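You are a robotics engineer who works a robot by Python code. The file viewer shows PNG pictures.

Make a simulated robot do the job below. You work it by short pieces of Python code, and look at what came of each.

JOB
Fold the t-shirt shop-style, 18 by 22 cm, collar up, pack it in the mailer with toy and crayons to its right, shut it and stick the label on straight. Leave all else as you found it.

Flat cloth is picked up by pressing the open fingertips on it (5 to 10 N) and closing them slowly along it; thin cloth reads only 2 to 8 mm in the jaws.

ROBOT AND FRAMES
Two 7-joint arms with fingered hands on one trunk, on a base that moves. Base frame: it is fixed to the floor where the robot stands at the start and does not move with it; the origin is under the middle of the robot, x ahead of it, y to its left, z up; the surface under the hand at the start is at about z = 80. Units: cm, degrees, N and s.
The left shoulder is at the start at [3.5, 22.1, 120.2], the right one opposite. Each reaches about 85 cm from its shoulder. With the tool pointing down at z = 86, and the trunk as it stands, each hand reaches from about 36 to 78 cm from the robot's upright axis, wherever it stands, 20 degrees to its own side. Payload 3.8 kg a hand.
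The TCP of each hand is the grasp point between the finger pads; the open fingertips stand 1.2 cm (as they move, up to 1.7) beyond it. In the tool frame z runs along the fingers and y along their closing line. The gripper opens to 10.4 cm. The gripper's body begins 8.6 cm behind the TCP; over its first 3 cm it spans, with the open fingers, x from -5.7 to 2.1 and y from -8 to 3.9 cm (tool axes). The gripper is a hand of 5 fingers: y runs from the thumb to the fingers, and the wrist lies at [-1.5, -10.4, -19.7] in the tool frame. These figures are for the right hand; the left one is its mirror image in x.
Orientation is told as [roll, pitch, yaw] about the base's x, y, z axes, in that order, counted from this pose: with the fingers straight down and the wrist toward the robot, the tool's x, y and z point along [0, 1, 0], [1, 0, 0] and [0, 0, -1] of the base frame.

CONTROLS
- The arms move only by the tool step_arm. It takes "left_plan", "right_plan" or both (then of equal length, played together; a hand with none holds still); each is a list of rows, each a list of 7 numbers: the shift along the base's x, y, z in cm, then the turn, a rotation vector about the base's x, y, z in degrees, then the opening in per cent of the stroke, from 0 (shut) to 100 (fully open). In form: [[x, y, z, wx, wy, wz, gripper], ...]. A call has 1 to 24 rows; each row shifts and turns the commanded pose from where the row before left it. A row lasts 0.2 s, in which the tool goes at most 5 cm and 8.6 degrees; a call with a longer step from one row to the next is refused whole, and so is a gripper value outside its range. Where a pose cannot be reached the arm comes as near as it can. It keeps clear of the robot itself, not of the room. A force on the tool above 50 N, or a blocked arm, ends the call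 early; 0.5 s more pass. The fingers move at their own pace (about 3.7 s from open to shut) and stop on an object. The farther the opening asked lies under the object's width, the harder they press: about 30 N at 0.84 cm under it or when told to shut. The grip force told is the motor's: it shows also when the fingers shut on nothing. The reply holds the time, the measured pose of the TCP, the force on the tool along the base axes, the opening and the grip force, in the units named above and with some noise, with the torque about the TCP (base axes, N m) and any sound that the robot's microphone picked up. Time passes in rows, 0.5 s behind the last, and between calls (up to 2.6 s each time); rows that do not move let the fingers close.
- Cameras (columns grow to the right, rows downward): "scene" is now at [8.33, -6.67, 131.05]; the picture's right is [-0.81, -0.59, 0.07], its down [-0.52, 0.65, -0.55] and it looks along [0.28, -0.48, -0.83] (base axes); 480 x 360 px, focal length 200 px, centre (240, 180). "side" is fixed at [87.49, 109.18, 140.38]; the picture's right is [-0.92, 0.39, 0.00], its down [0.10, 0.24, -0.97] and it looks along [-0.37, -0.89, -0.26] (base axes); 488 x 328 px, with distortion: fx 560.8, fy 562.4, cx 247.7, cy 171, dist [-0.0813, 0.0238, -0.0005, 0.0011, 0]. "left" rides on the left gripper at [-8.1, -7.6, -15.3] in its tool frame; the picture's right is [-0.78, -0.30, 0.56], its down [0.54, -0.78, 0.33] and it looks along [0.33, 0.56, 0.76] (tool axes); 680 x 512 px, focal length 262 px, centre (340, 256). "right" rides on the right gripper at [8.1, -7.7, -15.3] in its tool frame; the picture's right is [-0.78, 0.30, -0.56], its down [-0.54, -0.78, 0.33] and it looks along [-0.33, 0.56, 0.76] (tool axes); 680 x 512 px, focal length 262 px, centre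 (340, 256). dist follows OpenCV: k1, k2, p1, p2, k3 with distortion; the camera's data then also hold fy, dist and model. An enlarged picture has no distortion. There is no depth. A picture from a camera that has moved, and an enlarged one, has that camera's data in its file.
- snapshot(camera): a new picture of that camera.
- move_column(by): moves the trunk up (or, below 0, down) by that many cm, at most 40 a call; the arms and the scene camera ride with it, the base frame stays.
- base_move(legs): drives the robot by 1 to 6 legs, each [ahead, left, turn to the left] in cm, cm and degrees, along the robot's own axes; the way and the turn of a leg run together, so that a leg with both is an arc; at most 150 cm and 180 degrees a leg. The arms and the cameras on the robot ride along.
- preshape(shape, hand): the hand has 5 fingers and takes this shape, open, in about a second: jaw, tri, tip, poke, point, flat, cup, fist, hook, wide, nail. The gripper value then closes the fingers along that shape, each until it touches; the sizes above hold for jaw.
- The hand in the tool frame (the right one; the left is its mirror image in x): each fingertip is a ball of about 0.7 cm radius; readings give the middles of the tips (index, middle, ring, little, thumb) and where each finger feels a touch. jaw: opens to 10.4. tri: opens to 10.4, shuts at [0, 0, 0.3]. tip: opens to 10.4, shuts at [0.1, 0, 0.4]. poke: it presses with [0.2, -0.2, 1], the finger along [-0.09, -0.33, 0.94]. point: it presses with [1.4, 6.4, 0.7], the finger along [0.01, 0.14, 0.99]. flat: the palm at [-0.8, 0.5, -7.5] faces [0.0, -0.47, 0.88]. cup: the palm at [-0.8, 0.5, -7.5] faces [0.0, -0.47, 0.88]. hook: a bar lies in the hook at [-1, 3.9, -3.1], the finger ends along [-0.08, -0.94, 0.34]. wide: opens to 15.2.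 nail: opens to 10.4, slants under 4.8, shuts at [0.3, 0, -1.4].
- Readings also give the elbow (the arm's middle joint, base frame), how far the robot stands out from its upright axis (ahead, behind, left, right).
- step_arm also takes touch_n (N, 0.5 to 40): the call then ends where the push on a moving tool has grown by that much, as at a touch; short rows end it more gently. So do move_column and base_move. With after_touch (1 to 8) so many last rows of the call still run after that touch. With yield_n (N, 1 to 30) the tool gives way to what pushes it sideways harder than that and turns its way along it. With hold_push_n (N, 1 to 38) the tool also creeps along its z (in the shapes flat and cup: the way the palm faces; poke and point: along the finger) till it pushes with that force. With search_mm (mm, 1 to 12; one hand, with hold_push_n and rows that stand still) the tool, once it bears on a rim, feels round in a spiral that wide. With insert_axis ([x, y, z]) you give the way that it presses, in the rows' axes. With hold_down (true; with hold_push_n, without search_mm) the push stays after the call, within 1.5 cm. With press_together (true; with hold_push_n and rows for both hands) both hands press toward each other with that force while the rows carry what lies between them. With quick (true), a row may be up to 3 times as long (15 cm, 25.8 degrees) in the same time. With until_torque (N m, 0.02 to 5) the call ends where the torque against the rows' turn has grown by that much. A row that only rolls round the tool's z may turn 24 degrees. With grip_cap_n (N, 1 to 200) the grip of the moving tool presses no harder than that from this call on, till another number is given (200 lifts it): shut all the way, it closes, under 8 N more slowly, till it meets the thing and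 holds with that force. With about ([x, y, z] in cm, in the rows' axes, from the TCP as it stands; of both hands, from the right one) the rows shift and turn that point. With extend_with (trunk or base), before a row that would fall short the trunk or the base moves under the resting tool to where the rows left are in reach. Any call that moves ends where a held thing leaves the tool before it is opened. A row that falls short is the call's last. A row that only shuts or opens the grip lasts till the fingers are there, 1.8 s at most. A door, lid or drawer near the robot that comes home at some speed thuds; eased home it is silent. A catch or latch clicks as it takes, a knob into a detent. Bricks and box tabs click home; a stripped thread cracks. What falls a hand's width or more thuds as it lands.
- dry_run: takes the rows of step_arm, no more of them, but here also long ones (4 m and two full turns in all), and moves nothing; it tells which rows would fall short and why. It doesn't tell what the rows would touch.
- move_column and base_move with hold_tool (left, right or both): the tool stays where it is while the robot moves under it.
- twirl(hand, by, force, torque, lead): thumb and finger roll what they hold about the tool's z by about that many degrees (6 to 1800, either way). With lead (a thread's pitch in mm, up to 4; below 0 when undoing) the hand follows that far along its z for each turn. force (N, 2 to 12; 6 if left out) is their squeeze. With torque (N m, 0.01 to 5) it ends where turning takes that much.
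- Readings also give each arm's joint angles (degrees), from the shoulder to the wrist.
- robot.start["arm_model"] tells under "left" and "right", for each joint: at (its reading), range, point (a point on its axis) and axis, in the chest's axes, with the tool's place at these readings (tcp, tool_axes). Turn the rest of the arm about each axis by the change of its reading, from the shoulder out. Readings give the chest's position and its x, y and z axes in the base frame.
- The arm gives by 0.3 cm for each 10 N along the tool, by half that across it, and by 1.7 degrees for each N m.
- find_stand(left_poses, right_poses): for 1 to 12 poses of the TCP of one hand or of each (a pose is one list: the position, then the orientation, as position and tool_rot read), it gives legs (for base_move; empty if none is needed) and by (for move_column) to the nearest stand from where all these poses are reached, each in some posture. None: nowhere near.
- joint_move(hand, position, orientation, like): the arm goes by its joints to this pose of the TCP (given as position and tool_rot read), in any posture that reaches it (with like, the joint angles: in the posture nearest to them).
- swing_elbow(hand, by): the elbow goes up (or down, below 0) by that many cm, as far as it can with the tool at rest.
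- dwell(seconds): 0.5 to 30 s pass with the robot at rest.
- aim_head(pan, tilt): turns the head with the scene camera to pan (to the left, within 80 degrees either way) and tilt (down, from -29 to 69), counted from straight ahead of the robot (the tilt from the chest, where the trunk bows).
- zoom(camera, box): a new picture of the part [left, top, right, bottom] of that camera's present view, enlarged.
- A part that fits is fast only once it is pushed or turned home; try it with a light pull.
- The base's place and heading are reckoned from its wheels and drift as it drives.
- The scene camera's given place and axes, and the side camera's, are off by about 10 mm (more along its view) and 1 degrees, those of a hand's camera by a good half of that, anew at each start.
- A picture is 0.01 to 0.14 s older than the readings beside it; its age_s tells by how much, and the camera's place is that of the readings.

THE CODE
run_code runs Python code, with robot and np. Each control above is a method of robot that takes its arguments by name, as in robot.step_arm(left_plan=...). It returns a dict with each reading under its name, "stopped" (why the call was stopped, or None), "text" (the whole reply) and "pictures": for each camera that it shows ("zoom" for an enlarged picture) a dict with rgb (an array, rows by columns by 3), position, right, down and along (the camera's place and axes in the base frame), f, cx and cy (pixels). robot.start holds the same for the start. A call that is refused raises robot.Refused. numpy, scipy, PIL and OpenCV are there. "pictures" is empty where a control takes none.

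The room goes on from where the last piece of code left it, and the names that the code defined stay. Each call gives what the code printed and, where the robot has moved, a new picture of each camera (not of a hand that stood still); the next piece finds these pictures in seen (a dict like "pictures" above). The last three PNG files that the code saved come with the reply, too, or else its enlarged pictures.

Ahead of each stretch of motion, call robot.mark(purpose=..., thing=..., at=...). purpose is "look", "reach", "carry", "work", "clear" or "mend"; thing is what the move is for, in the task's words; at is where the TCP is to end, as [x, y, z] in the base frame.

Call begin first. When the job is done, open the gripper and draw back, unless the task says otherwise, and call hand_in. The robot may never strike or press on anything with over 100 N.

Request:
begin()

```text
The code runs in /workdir/runs/start0.
t: 0.0
left_position: [49.32, -6.28, 96.25]
left_tool_rot: [0.2, 0.5, 0.3]
left_ft_force: [0.0, 0.0, 0.0]
left_torque: [0.0, 0.0, 0.0]
left_grip_width: 10.36
left_grip_force: 0.0
left_shape: jaw
left_fingertips: [[-0.57, 5.85, 0.32], [1.07, 5.9, 0.4], [2.76, 6.02, 0.03], [4.31, 5.75, -1.94], [-0.01, -5.93, 0.22]]
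left_joint angles: [71.4, 13.5, -72.9, 99.1, 32.5, -95.3, 73.5]
left_elbow: [30.48, 26.21, 109.31]
right_position: [33.63, -35.57, 96.67]
right_tool_rot: [0.3, 0.4, 0.3]
right_ft_force: [0.0, 0.0, 0.0]
right_torque: [0.0, 0.0, 0.0]
right_grip_width: 10.37
right_grip_force: 0.1
right_shape: jaw
right_fingertips: [[0.56, 5.89, 0.37], [-1.1, 5.95, 0.37], [-2.79, 5.95, -0.02], [-4.3, 5.68, -1.93], [0.0, -5.8, 0.17]]
right_joint angles: [25.3, 131.3, -45.7, 143.7, 57.4, -20.9, 63.3]
right_elbow: [-0.71, -45.4, 137.48]
trunk travel left (down, up): [-27.6, 18.0]
robot x, y, heading: [-0.04, 0.07, 0.1]
stands out: [57.0, 32.0, 32.0, 53.0]
chest position: [-0.45, -0.01, 120.46]
chest axes: [[0.9962, 0.0, -0.0867], [0.0, 1.0, 0.0001], [0.0867, -0.0001, 0.9962]]
head pan, tilt: [-53.9, 53.7]
at 0 s; pictures: scene, right, left, side
```

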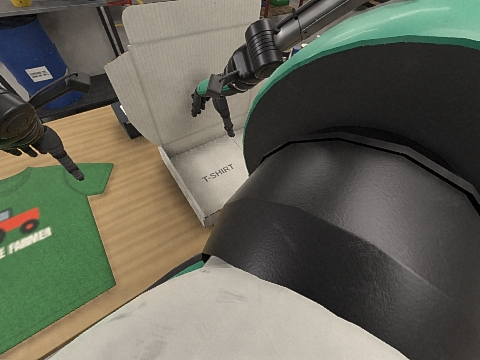

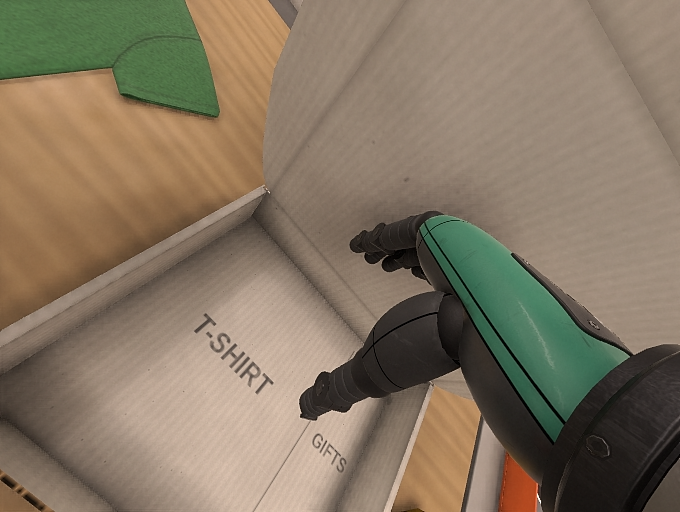

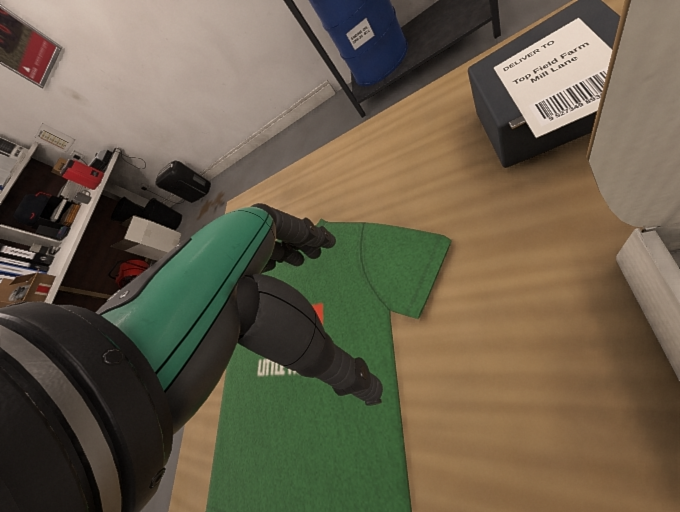

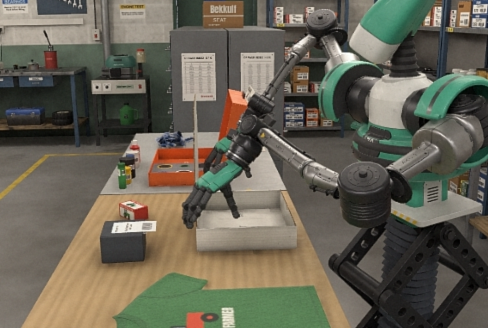

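```python
import numpy as np, json
from PIL import Image
print(robot.start.keys())
for k,v in robot.start['pictures'].items():
    print(k, {a:(b if a!='rgb' else b.shape) for a,b in v.items()})
print(json.dumps(robot.start['arm_model'],default=str))
r=robot.zoom(camera='side',box=[60,170,220,290])
print(r.keys()); print(r['text'])
r=robot.zoom(camera='side',box=[180,150,340,270])
r=robot.zoom(camera='side',box=[90,200,350,328])
```

```text
dict_keys(['stopped', 'text', 't', 'left_position', 'left_tool_rot', 'left_ft_force', 'left_torque', 'left_grip_width', 'left_grip_force', 'left_shape', 'left_fingertips', 'left_joint angles', 'left_elbow', 'right_position', 'right_tool_rot', 'right_ft_force', 'right_torque', 'right_grip_width', 'right_grip_force', 'right_shape', 'right_fingertips', 'right_joint angles', 'right_elbow', 'trunk travel left (down, up)', 'robot x, y, heading', 'stands out', 'chest position', 'chest axes', 'head pan, tilt', 'pictures', 'arm_model'])
scene {'position': array([  8.33,  -6.67, 131.05]), 'right': array([-0.8053, -0.5887,  0.07  ]), 'down': array([-0.5238,  0.6512, -0.5492]), 'along': array([ 0.2777, -0.4789, -0.8328]), 'f': 199.5, 'cx': 240.0, 'cy': 180.0, 'age_s': 0.042, 'rgb': (360, 480, 3)}
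right {'position': array([ 26.11, -27.54, 111.94]), 'right': array([ 0.3045, -0.7767,  0.5514]), 'down': array([-0.7764, -0.5378, -0.3287]), 'along': array([ 0.5518, -0.328 , -0.7668]), 'f': 262.5, 'cx': 340.0, 'cy': 256.0, 'age_s': 0.024, 'rgb': (512, 680, 3)}
left {'position': array([ 41.93, -14.51, 111.63]), 'right': array([-0.298 , -0.7761, -0.5556]), 'down': array([-0.7826,  0.532 , -0.3234]), 'along': array([ 0.5467,  0.3385, -0.766 ]), 'f': 262.5, 'cx': 340.0, 'cy': 256.0, 'age_s': 0.042, 'rgb': (512, 680, 3)}
side {'position': array([ 87.49, 109.18, 140.38]), 'right': array([-0.9229,  0.3851,  0.    ]), 'down': array([ 0.1007,  0.2413, -0.9652]), 'along': array([-0.3717, -0.8908, -0.2614]), 'f': 560.8, 'cx': 247.7, 'cy': 171.0, 'fy': 562.4, 'dist': array([-0.0813,  0.0238, -0.0005,  0.0011,  0.    ]), 'model': 'radial', 'age_s': 0.024, 'rgb': (328, 488, 3)}
{"left": {"at": [71.37, 13.52, -72.92, 99.12, 32.5, -95.29, 73.5], "range": [[-66.0, 170.0], [-23.0, 147.0], [-147.0, 147.0], [2.0, 144.0], [-164.0, 164.0], [-115.0, 115.0], [-172.0, 172.0]], "point": [[3.98, 15.22, 0.02], [3.98, 22.12, 0.02], [12.05, 24.17, -2.7], [31.79, 26.2, -8.43], [36.26, 16.43, -6.58], [39.73, -4.86, -0.92], [43.37, -4.83, -5.04]], "axis": [[0.0, -1.0, 0.0001], [0.3193, 0.0001, 0.9477], [-0.9214, -0.2338, 0.3104], [-0.2401, -0.2857, -0.9278], [-0.1557, 0.9547, -0.2537], [-0.7173, -0.2858, -0.6355], [-0.6619, -0.0054, 0.7496]], "slides": [false, false, false, false, false, false, false], "tcp": [51.68, -6.25, -19.78], "tool_axes": [[-0.0049, 1.0, 0.0028], [0.997, 0.0047, 0.0775], [0.0775, 0.0032, -0.997]]}, "right": {"at": [25.28, 131.3, -45.67, 143.65, 57.44, -20.86, 63.33], "range": [[-66.0, 170.0], [-23.0, 147.0], [-147.0, 147.0], [2.0, 144.0], [-164.0, 164.0], [-115.0, 115.0], [-172.0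, 172.0]], "point": [[3.98, -15.2, 0.03], [3.98, -22.1, 0.03], [1.51, -28.68, 5.26], [-1.71, -45.43, 16.9], [7.59, -44.46, 11.29], [24.04, -37.21, -1.9], [27.69, -37.17, -6.02]], "axis": [[0.0, -1.0, 0.0001], [-0.9041, 0.0, -0.4272], [-0.282, -0.7512, 0.5968], [0.4224, 0.4613, 0.7802], [0.7377, 0.3252, -0.5917], [0.6712, -0.4475, 0.5909], [0.6635, 0.0073, -0.7481]], "slides": [false, false, false, false, false, false, false], "tcp": [36.02, -35.55, -20.73], "tool_axes": [[-0.0059, 1.0, 0.0046], [0.9968, 0.0055, 0.0797], [0.0796, 0.005, -0.9968]]}}
dict_keys(['stopped', 'text', '2.70 times; it has an f, cx and cy of its own', 'pictures'])
2.70 times; it has an f, cx and cy of its own
at 0 s; pictures: 002_zoom.png, 003_zoom.png, 004_zoom.png
```

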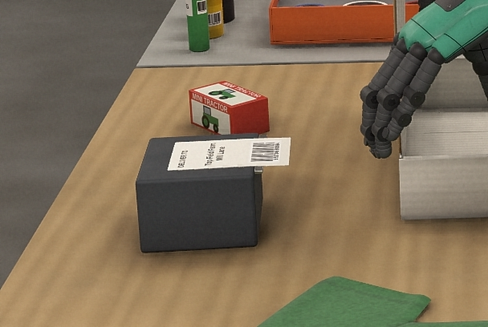

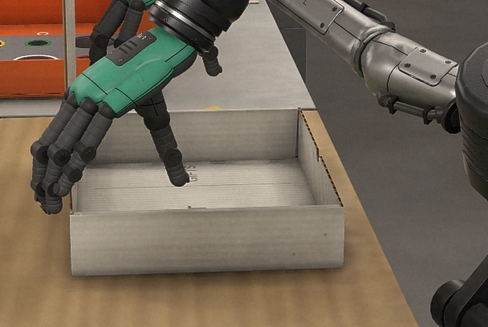

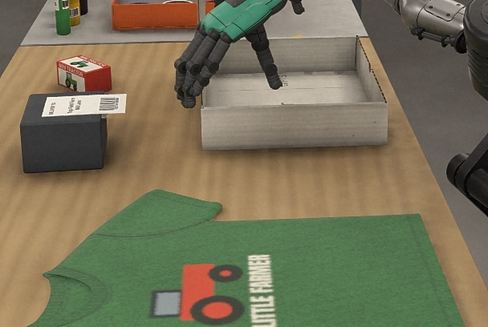

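```python
import cv2
from scipy.spatial.transform import Rotation as Rot
def ray(c,u,v):
    fx=c['f'];fy=c.get('fy',fx)
    x=(u-c['cx'])/fx;y=(v-c['cy'])/fy
    if 'dist' in c:
        K=np.array([[fx,0,c['cx']],[0,fy,c['cy']],[0,0,1.]])
        x,y=cv2.undistortPoints(np.array([[[u,v]]],float),K,np.array(c['dist'],float))[0,0]
    d=np.array(c['along'])+x*np.array(c['right'])+y*np.array(c['down'])
    return np.array(c['position'],float),d/np.linalg.norm(d)
def px(c,u,v,z=80):
    o,d=ray(c,u,v);return o+d*(z-o[2])/d[2]
def proj(c,P):
    P=np.asarray(P,float)-np.array(c['position'])
    X=P@np.array(c['right']);Y=P@np.array(c['down']);Z=P@np.array(c['along'])
    Z=np.where(Z<1e-3,1e-3,Z)
    x=X/Z;y=Y/Z
    if 'dist' in c:
        k1,k2,p1,p2,k3=c['dist'];r2=np.minimum(x*x+y*y,1.0);s=1+k1*r2+k2*r2**2+k3*r2**3
        x,y=x*s+2*p1*x*y+p2*(r2+2*x*x),y*s+p1*(r2+2*y*y)+2*p2*x*y
    return np.stack([c['cx']+c['f']*x,c['cy']+c.get('fy',c['f'])*y],-1)
def tri(*obs):
    A=np.zeros((3,3));b=np.zeros(3);L=[]
    for c,u,v in obs:
        o,d=ray(c,u,v);M=np.eye(3)-np.outer(d,d);A+=M;b+=M@o;L.append((o,M))
    p=np.linalg.solve(A,b)
    return p,[round(float(np.linalg.norm(M@(p-o))),2) for o,M in L]
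def topdown(c,xr,yr,z=80,s=8,name=None,grid=5,yaw=0):
    # up = +x, left = +y (in frame turned by yaw)
    xs=np.arange(xr[1],xr[0],-1/s);ys=np.arange(yr[1],yr[0],-1/s)
    X,Y=np.meshgrid(xs,ys,indexing='ij')
    a=np.radians(yaw)
    P=np.stack([X*np.cos(a)-Y*np.sin(a),X*np.sin(a)+Y*np.cos(a),np.full_like(X,z)],-1)
    uv=proj(c,P).astype(np.float32)
    im=cv2.remap(np.ascontiguousarray(c['rgb']),uv[...,0],uv[...,1],cv2.INTER_CUBIC)
    if grid:
        ov=im.copy()
        for x in np.arange(np.ceil(xr[0]/grid)*grid,xr[1],grid):
            r=int(round((xr[1]-x)*s));cv2.line(ov,(0,r),(im.shape[1],r),(255,255,0),1)
        for y in np.arange(np.ceil(yr[0]/grid)*grid,yr[1],grid):
            r=int(round((yr[1]-y)*s));cv2.line(ov,(r,0),(r,im.shape[0]),(255,255,0),1)
        im=cv2.addWeighted(im,.75,ov,.25,0)
        for x in np.arange(np.ceil(xr[0]/grid)*grid,xr[1],grid):
            r=int(round((xr[1]-x)*s));cv2.putText(im,'%g'%x,(0,r),0,.38,(0,255,255),1)
        for y in np.arange(np.ceil(yr[0]/grid)*grid,yr[1],grid):
            r=int(round((yr[1]-y)*s));cv2.putText(im,'%g'%y,(r-8,10),0,.38,(0,255,255),1)
    if name: Image.fromarray(im).save(name)
    return im
S0=robot.start['pictures']
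topdown(S0['side'],(0,100),(-80,45),name='a.png')
topdown(S0['scene'],(0,100),(-80,45),name='b.png')
topdown(S0['left'],(0,100),(-80,45),name='c.png')
```

```text
at 0 s; pictures: a.png, b.png, c.png
```

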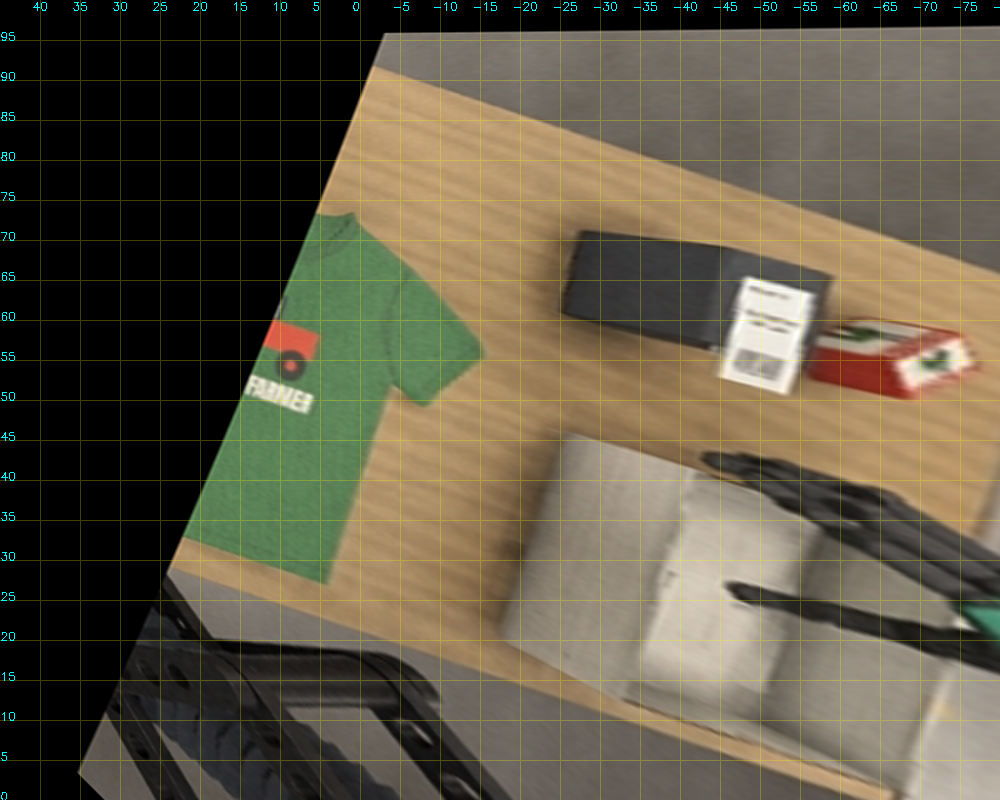

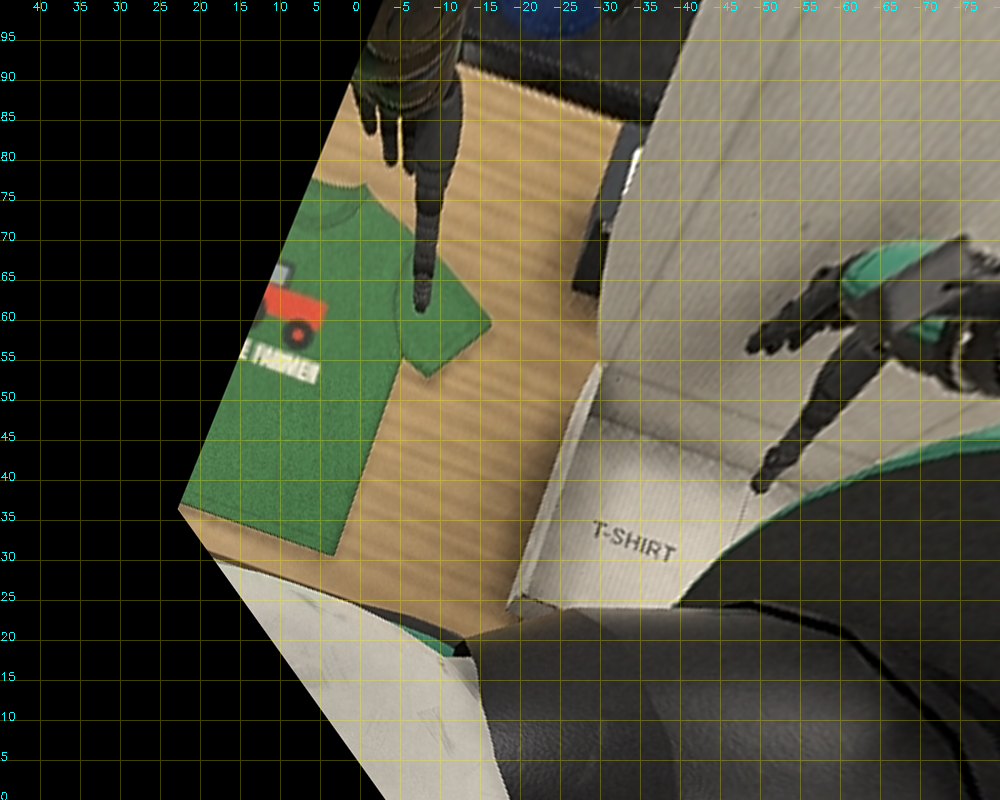

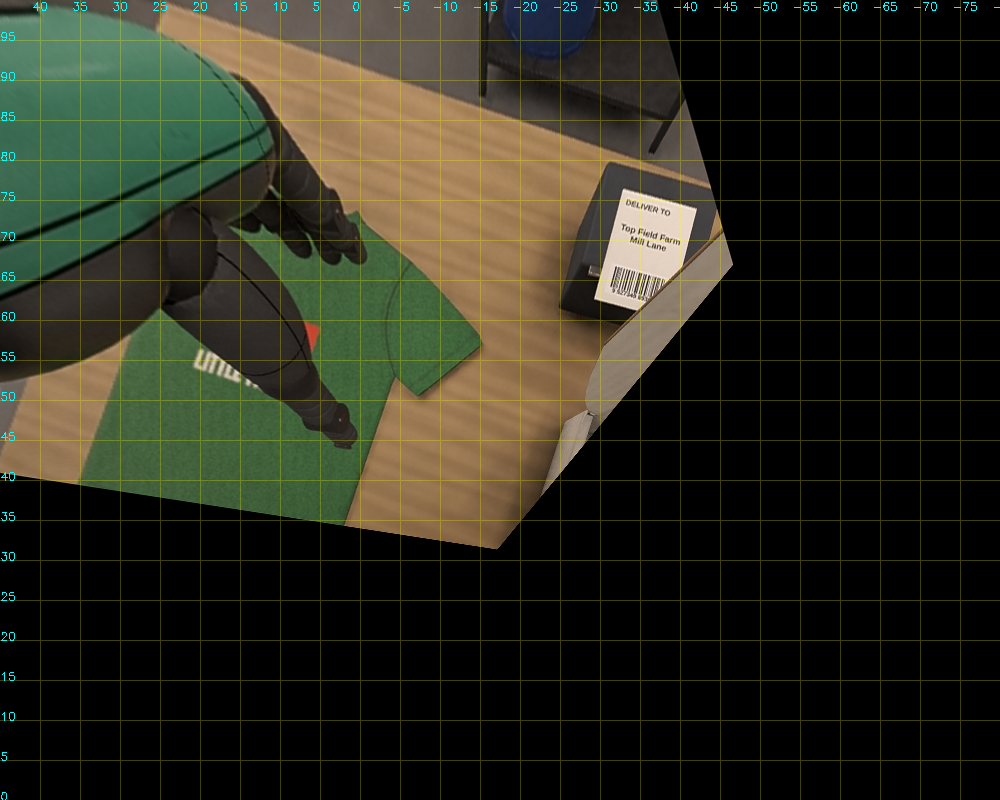

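```python
robot.mark(purpose='look',thing='t-shirt',at=[49.3,-6.3,96.3])
r=robot.aim_head(pan=0,tilt=48)
print(r['text'])
S1=r['pictures'];print(S1.keys())
c=S1['scene'];print({a:b for a,b in c.items() if a!='rgb'})
Image.fromarray(c['rgb']).resize((1200,900),Image.BICUBIC).save('a.png')
topdown(c,(10,100),(-60,65),name='b.png',yaw=-17)
```

```text
t: 1.6
left_position: [49.32, -6.28, 96.25]
left_tool_rot: [0.2, 0.5, 0.3]
left_ft_force: [0.0, 0.0, 0.0]
left_torque: [-0.01, 0.0, 0.0]
left_grip_width: 10.36
left_grip_force: 0.0
left_shape: jaw
left_fingertips: [[-0.57, 5.85, 0.32], [1.07, 5.9, 0.4], [2.76, 6.02, 0.03], [4.31, 5.75, -1.94], [-0.01, -5.93, 0.22]]
left_joint angles: [71.4, 13.5, -72.9, 99.1, 32.5, -95.3, 73.5]
left_elbow: [30.48, 26.21, 109.31]
right_position: [33.63, -35.57, 96.67]
right_tool_rot: [0.3, 0.4, 0.3]
right_ft_force: [-0.1, 0.0, 0.0]
right_torque: [0.0, -0.02, 0.0]
right_grip_width: 10.37
right_grip_force: 0.1
right_shape: jaw
right_fingertips: [[0.56, 5.89, 0.37], [-1.1, 5.95, 0.37], [-2.79, 5.95, -0.02], [-4.3, 5.68, -1.93], [0.0, -5.8, 0.17]]
right_joint angles: [25.3, 131.3, -45.7, 143.7, 57.4, -20.9, 63.3]
right_elbow: [-0.71, -45.4, 137.48]
trunk travel left (down, up): [-27.6, 18.0]
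robot x, y, heading: [-0.04, 0.07, 0.1]
stands out: [57.0, 32.0, 32.0, 53.0]
chest position: [-0.45, -0.01, 120.46]
chest axes: [[0.9962, 0.0, -0.0867], [0.0, 1.0, 0.0001], [0.0867, -0.0001, 0.9962]]
head pan, tilt: [-0.1, 48.0]
dict_keys([])
Traceback (most recent call last):
  File "code3", line 6, in <module>
    c=S1['scene'];print({a:b for a,b in c.items() if a!='rgb'})
      ~~^^^^^^^^^
KeyError: 'scene'
at 2 s; pictures: scene, side
```

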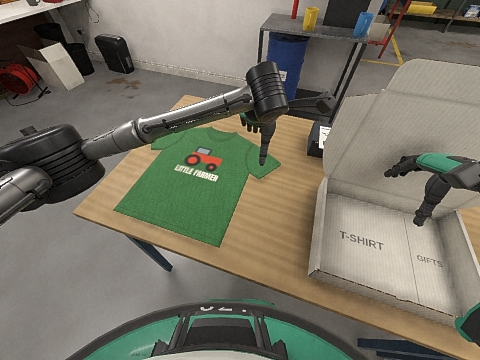

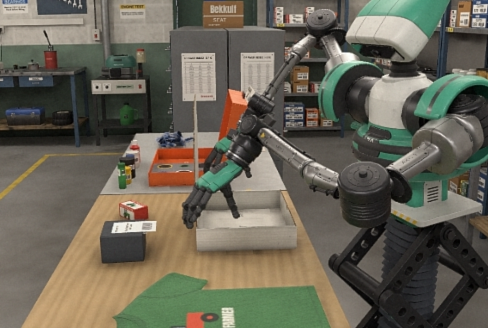

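```python
S1=dict(seen)
c=S1['scene'];print({a:b for a,b in c.items() if a!='rgb'})
z1=robot.zoom(camera='scene',box=[90,100,310,265])['pictures']['zoom']
z2=robot.zoom(camera='scene',box=[280,40,480,360])['pictures']['zoom']
Image.fromarray(z1['rgb']).resize((960,720),Image.BICUBIC).save('a.png')
im=Image.fromarray(z2['rgb']);print(im.size);im.resize((im.size[0]*2,im.size[1]*2),Image.BICUBIC).save('b.png')
topdown(c,(10,100),(-60,65),name='c.png',yaw=-17)
```

```text
{'position': array([ 1.2420e+01, -3.0000e-02,  1.3155e+02]), 'right': array([-2.4e-03, -1.0e+00,  1.0e-04]), 'down': array([-0.7985,  0.0018, -0.6019]), 'along': array([ 0.6019, -0.0015, -0.7985]), 'f': 199.5, 'cx': 240.0, 'cy': 180.0, 'age_s': 0.045}
(480, 360)
at 2 s; pictures: a.png, b.png, c.png
```

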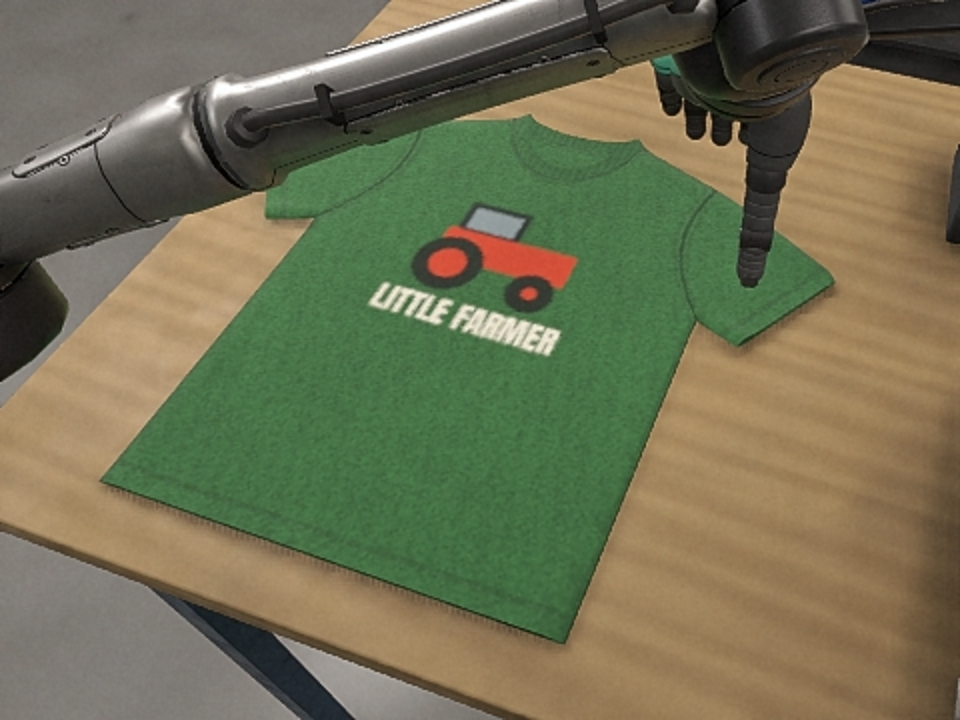

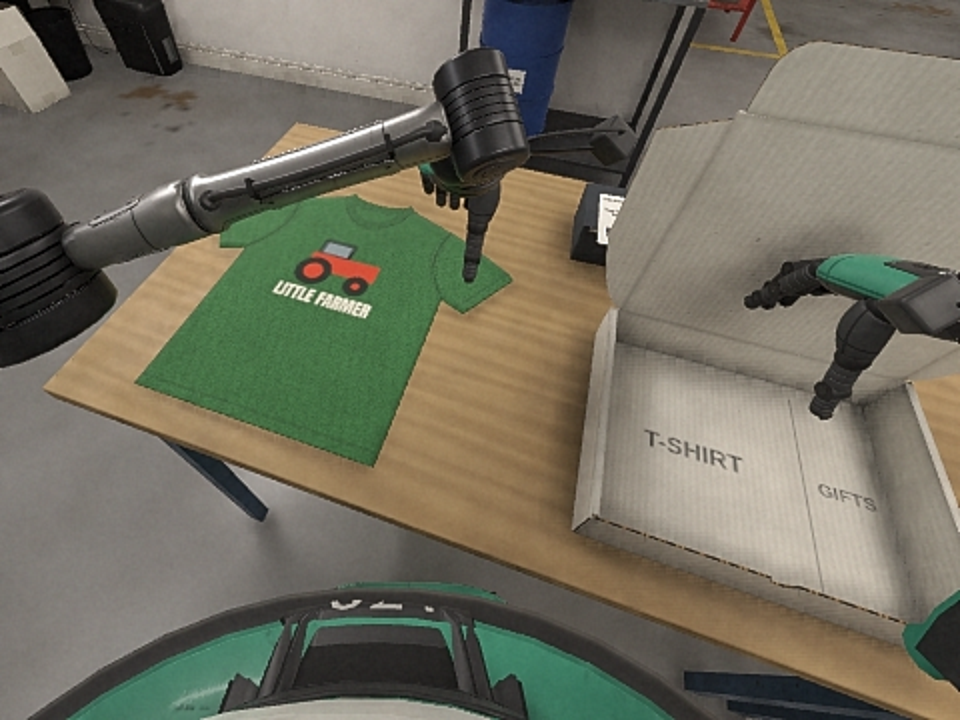

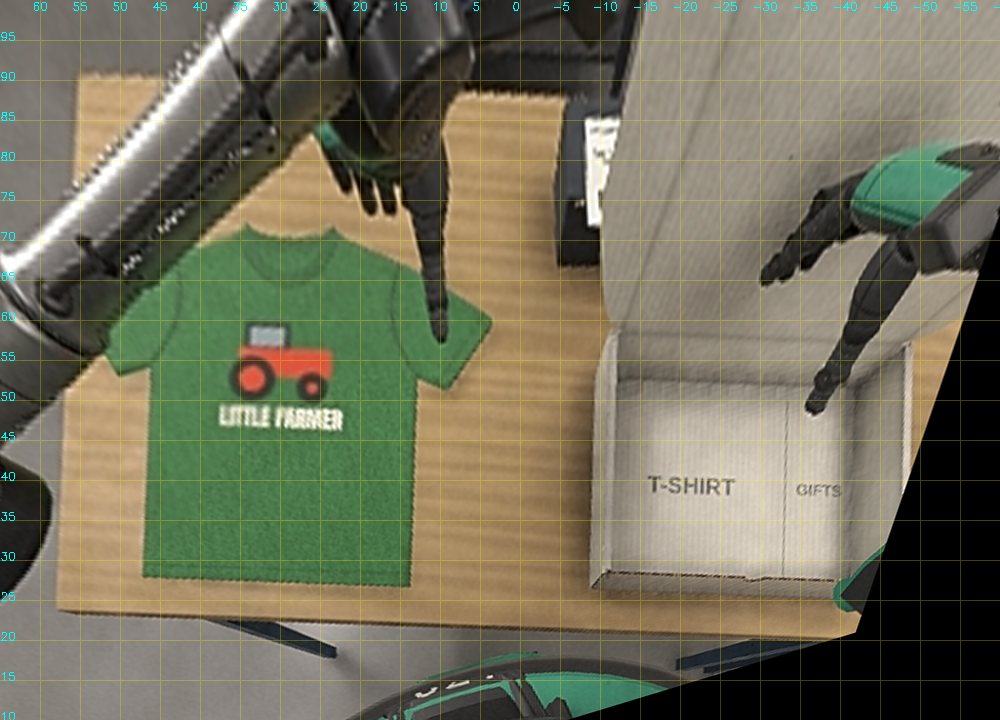

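```python
a=robot.zoom(camera='right',box=[60,0,260,150])['pictures']['zoom']
b=robot.zoom(camera='scene',box=[190,115,250,160])['pictures']['zoom']
c=robot.zoom(camera='left',box=[440,0,680,280])['pictures']['zoom']
Image.fromarray(a['rgb']).save('a.png');Image.fromarray(b['rgb']).resize((960,720),Image.BICUBIC).save('b.png');Image.fromarray(c['rgb']).save('c.png')
```

```text
at 2 s; pictures: a.png, b.png, c.png
```

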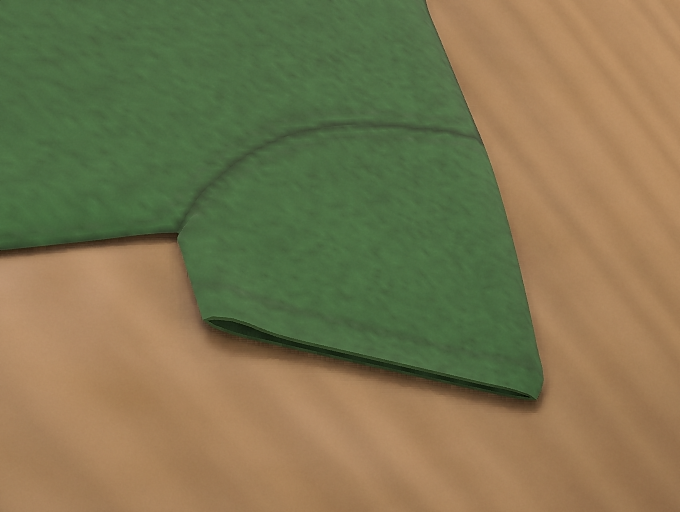

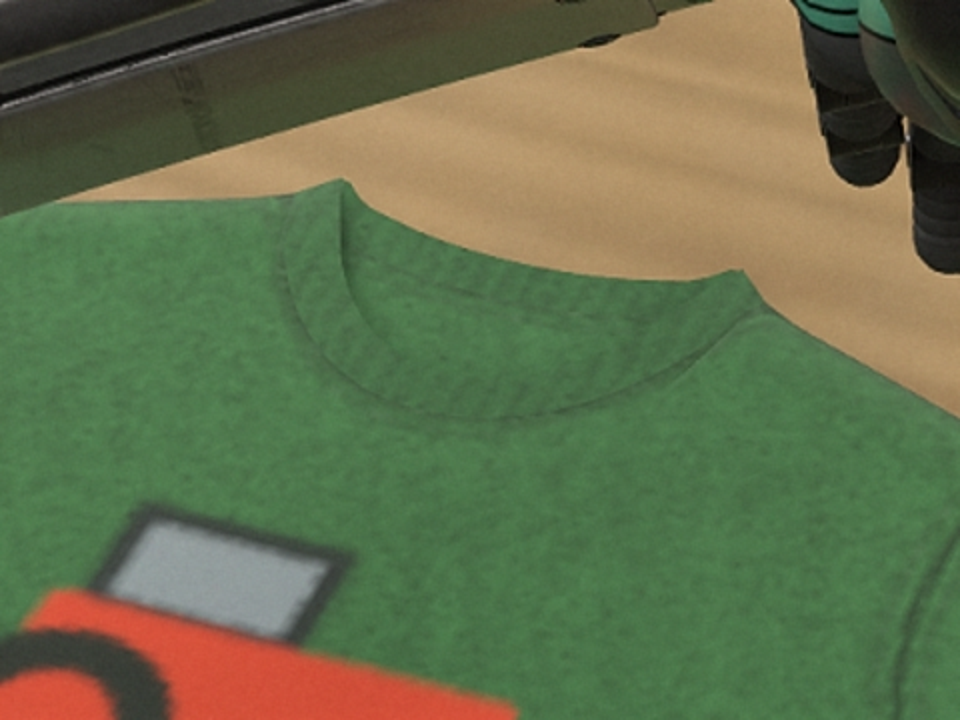

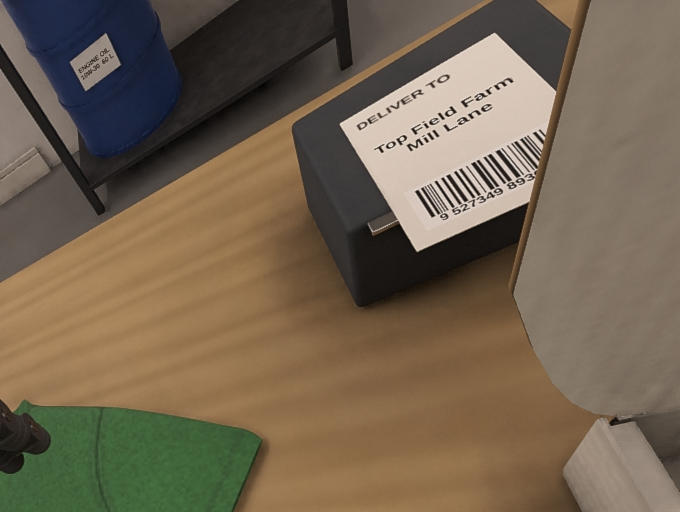

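```python
a=robot.zoom(camera='scene',box=[300,40,480,200])['pictures']['zoom']
b=robot.zoom(camera='scene',box=[295,190,480,330])['pictures']['zoom']
c=robot.zoom(camera='side',box=[150,85,320,255])['pictures']['zoom']
for i,n in zip((a,b,c),'abc'):
    im=Image.fromarray(i['rgb']);im.resize((im.size[0]*2,im.size[1]*2),Image.BICUBIC).save(n+'.png')
```

```text
at 2 s; pictures: a.png, b.png, c.png
```

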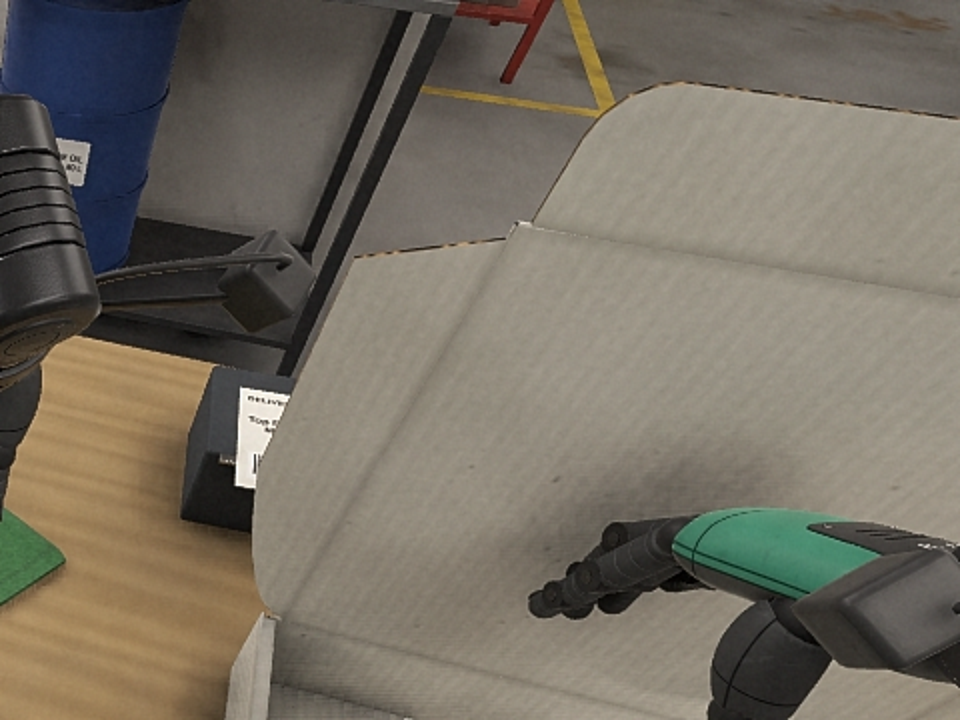

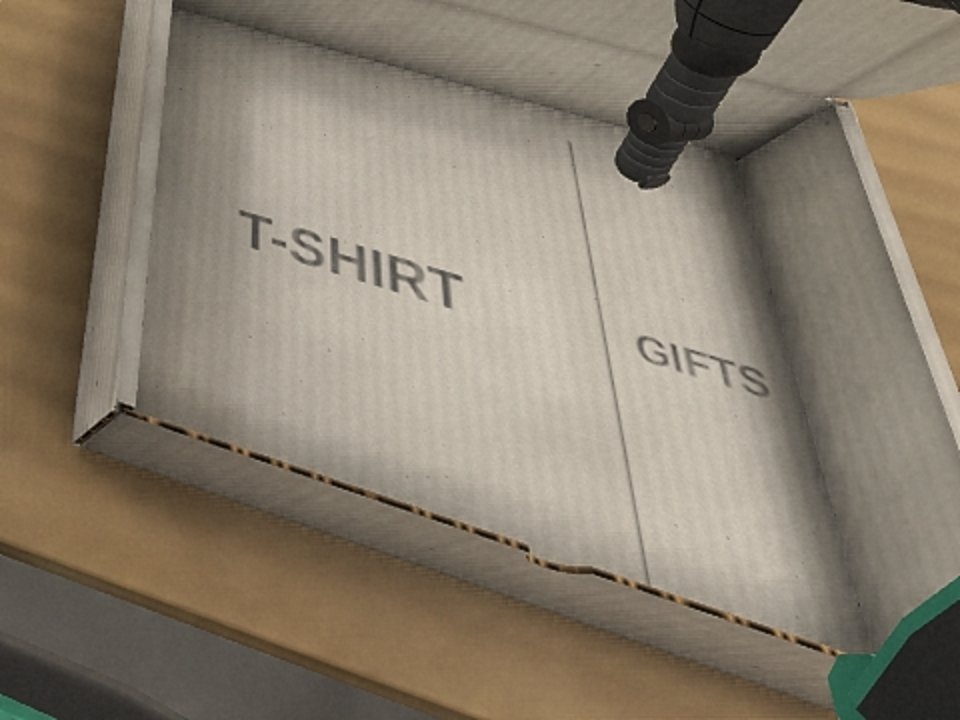

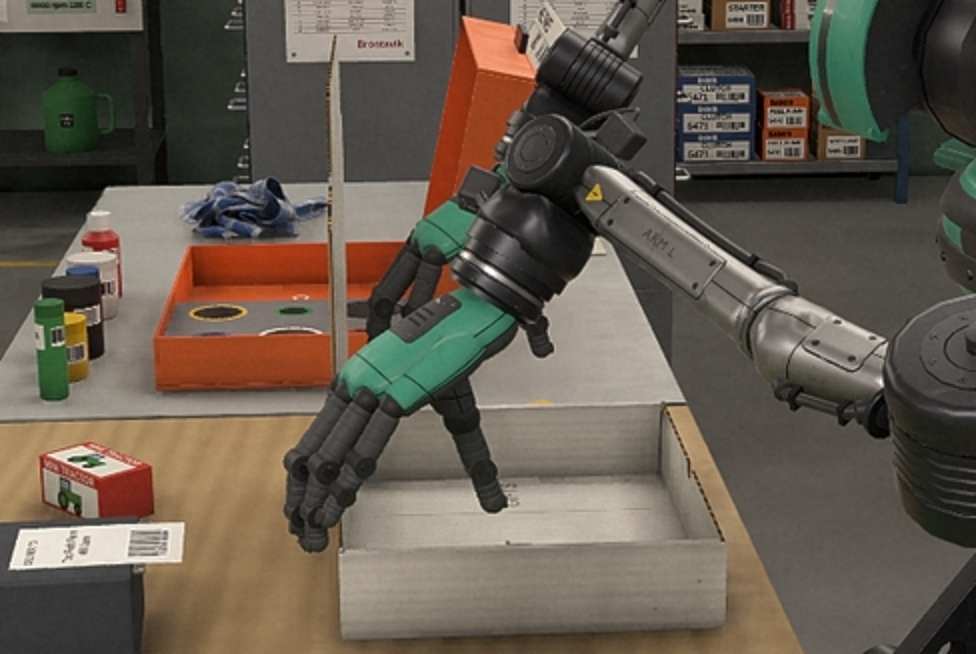

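```python
def Z(cam,box):
    return robot.zoom(camera=cam,box=[float(b) for b in box])['pictures']['zoom']
def show(c,name,k=2,box=None,step=20,pts=None,lines=None):
    im=c['rgb']
    if box is None: box=[0,0,im.shape[1],im.shape[0]]
    l,t,r_,b=box
    im=np.ascontiguousarray(cv2.resize(im[t:b,l:r_],None,fx=k,fy=k,interpolation=cv2.INTER_CUBIC))
    if step:
        for u in range(-(-l//step)*step,r_,step):
            x=int((u-l)*k);cv2.line(im,(x,0),(x,6),(0,255,255),1)
            if (u//step)%2==0: cv2.putText(im,str(u),(x-10,18),0,.38,(0,255,255),1)
        for v in range(-(-t//step)*step,b,step):
            y=int((v-t)*k);cv2.line(im,(0,y),(6,y),(0,255,255),1)
            if (v//step)%2==0: cv2.putText(im,str(v),(8,y+4),0,.38,(0,255,255),1)
    if pts is not None:
        for p in proj(c,np.array(pts)):
            if abs(p[0])<5e3 and abs(p[1])<5e3: cv2.circle(im,(int((p[0]-l)*k),int((p[1]-t)*k)),3,(255,0,255),1)
    if lines is not None:
        for L in lines:
            q=(proj(c,np.array(L))-[l,t])*k
            if np.abs(q).max()<2e4: cv2.polylines(im,[q.astype(np.int32)],False,(255,0,255),1)
    Image.fromarray(im).save(name)
def Rtool(rpy):
    R0=np.array([[0,1,0],[1,0,0],[0,0,-1.]]).T
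    return Rot.from_euler('xyz',rpy,degrees=True).as_matrix()@R0
def tips(r,h):
    return np.array(r[h+'_position'])+np.array(r[h+'_fingertips'])@Rtool(r[h+'_tool_rot']).T
st=robot.start
TP=np.vstack([tips(st,'left'),tips(st,'right')])
C1=Z('scene',[100,95,300,245]);C2=Z('scene',[290,140,480,282.5]);C3=Z('side',[90,150,340,318])
show(C1,'a.png',pts=TP);show(C2,'b.png',pts=TP);show(C3,'c.png',pts=TP)
for c in (C1,C2,C3): print({a:b for a,b in c.items() if a!='rgb'})
```

```text
{'position': array([ 1.2420e+01, -3.0000e-02,  1.3155e+02]), 'right': array([-2.4e-03, -1.0e+00,  1.0e-04]), 'down': array([-0.7985,  0.0018, -0.6019]), 'along': array([ 0.6019, -0.0015, -0.7985]), 'f': 478.9, 'cx': 336.0, 'cy': 204.0, 'age_s': 0.045}
{'position': array([ 1.2420e+01, -3.0000e-02,  1.3155e+02]), 'right': array([-2.4e-03, -1.0e+00,  1.0e-04]), 'down': array([-0.7985,  0.0018, -0.6019]), 'along': array([ 0.6019, -0.0015, -0.7985]), 'f': 504.1, 'cx': -126.3, 'cy': 101.1, 'age_s': 0.045}
{'position': array([ 87.49, 109.18, 140.38]), 'right': array([-0.9229,  0.3851,  0.    ]), 'down': array([ 0.1007,  0.2413, -0.9652]), 'along': array([-0.3717, -0.8908, -0.2614]), 'f': 1083.1, 'cx': 308.5, 'cy': 40.6, 'age_s': 0.027}
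at 2 s; pictures: a.png, b.png, c.png
```

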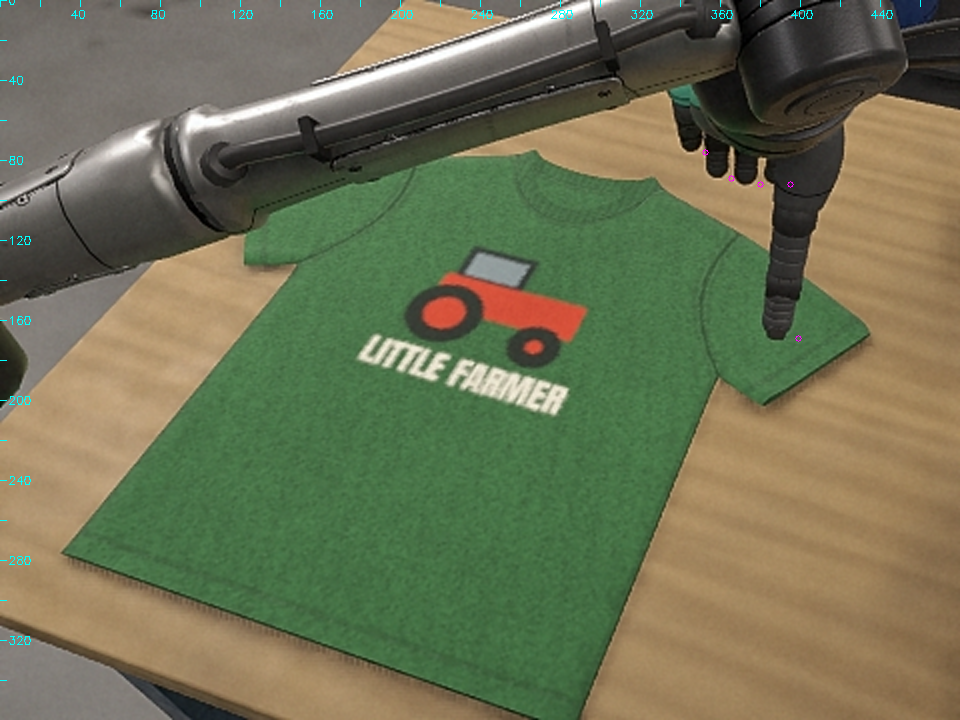

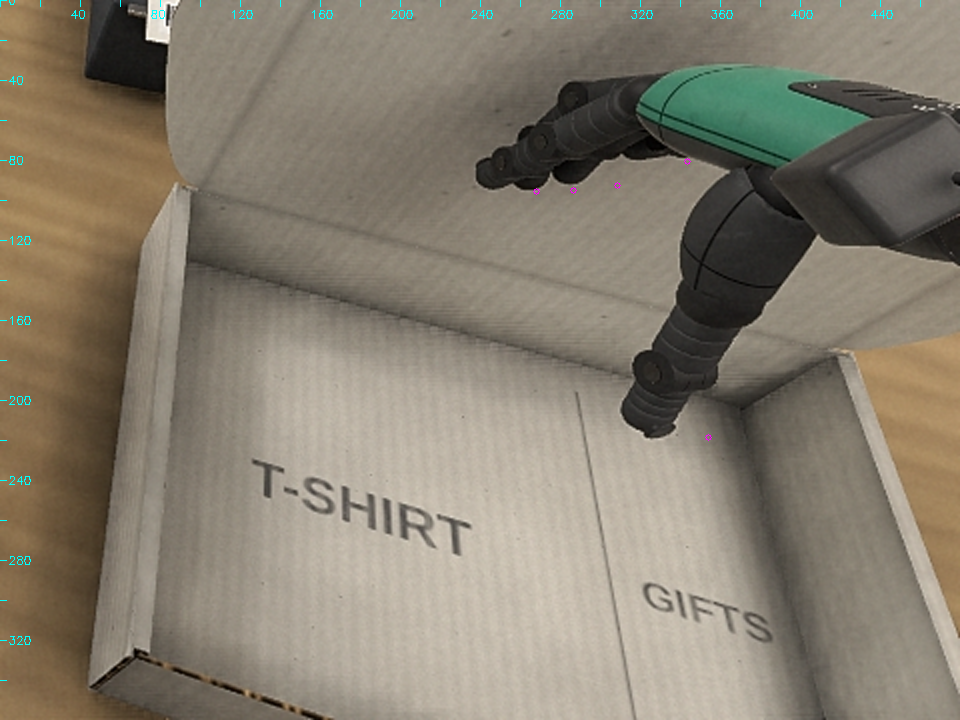

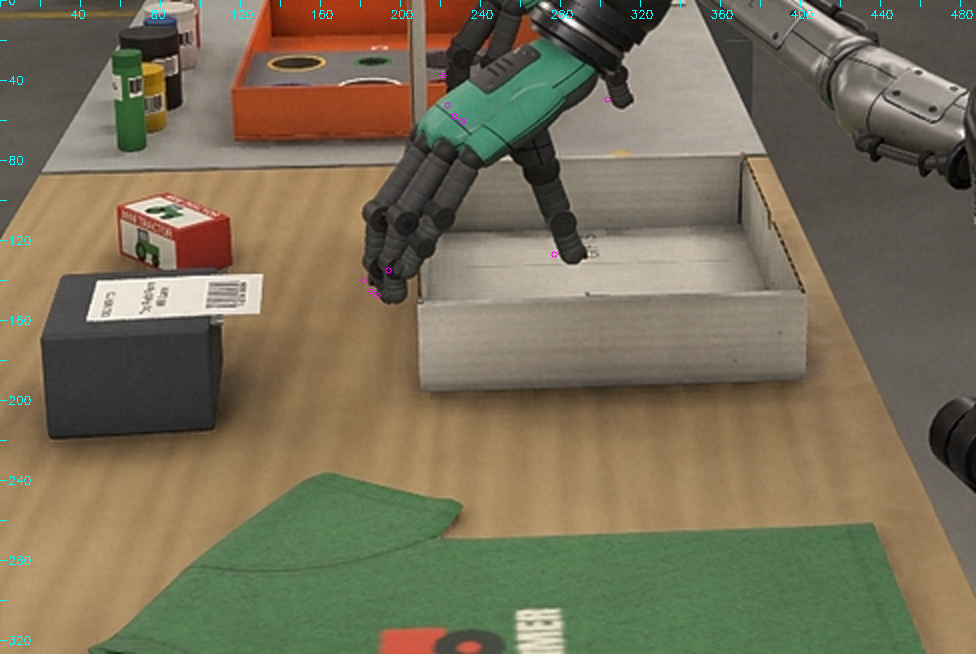

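```python
show(S0['left'],'a.png',pts=TP);show(S0['right'],'b.png',pts=TP);show(S0['scene'],'c.png',k=4,box=[0,60,280,360],pts=TP)
```

```text
at 2 s; pictures: a.png, b.png, c.png
```

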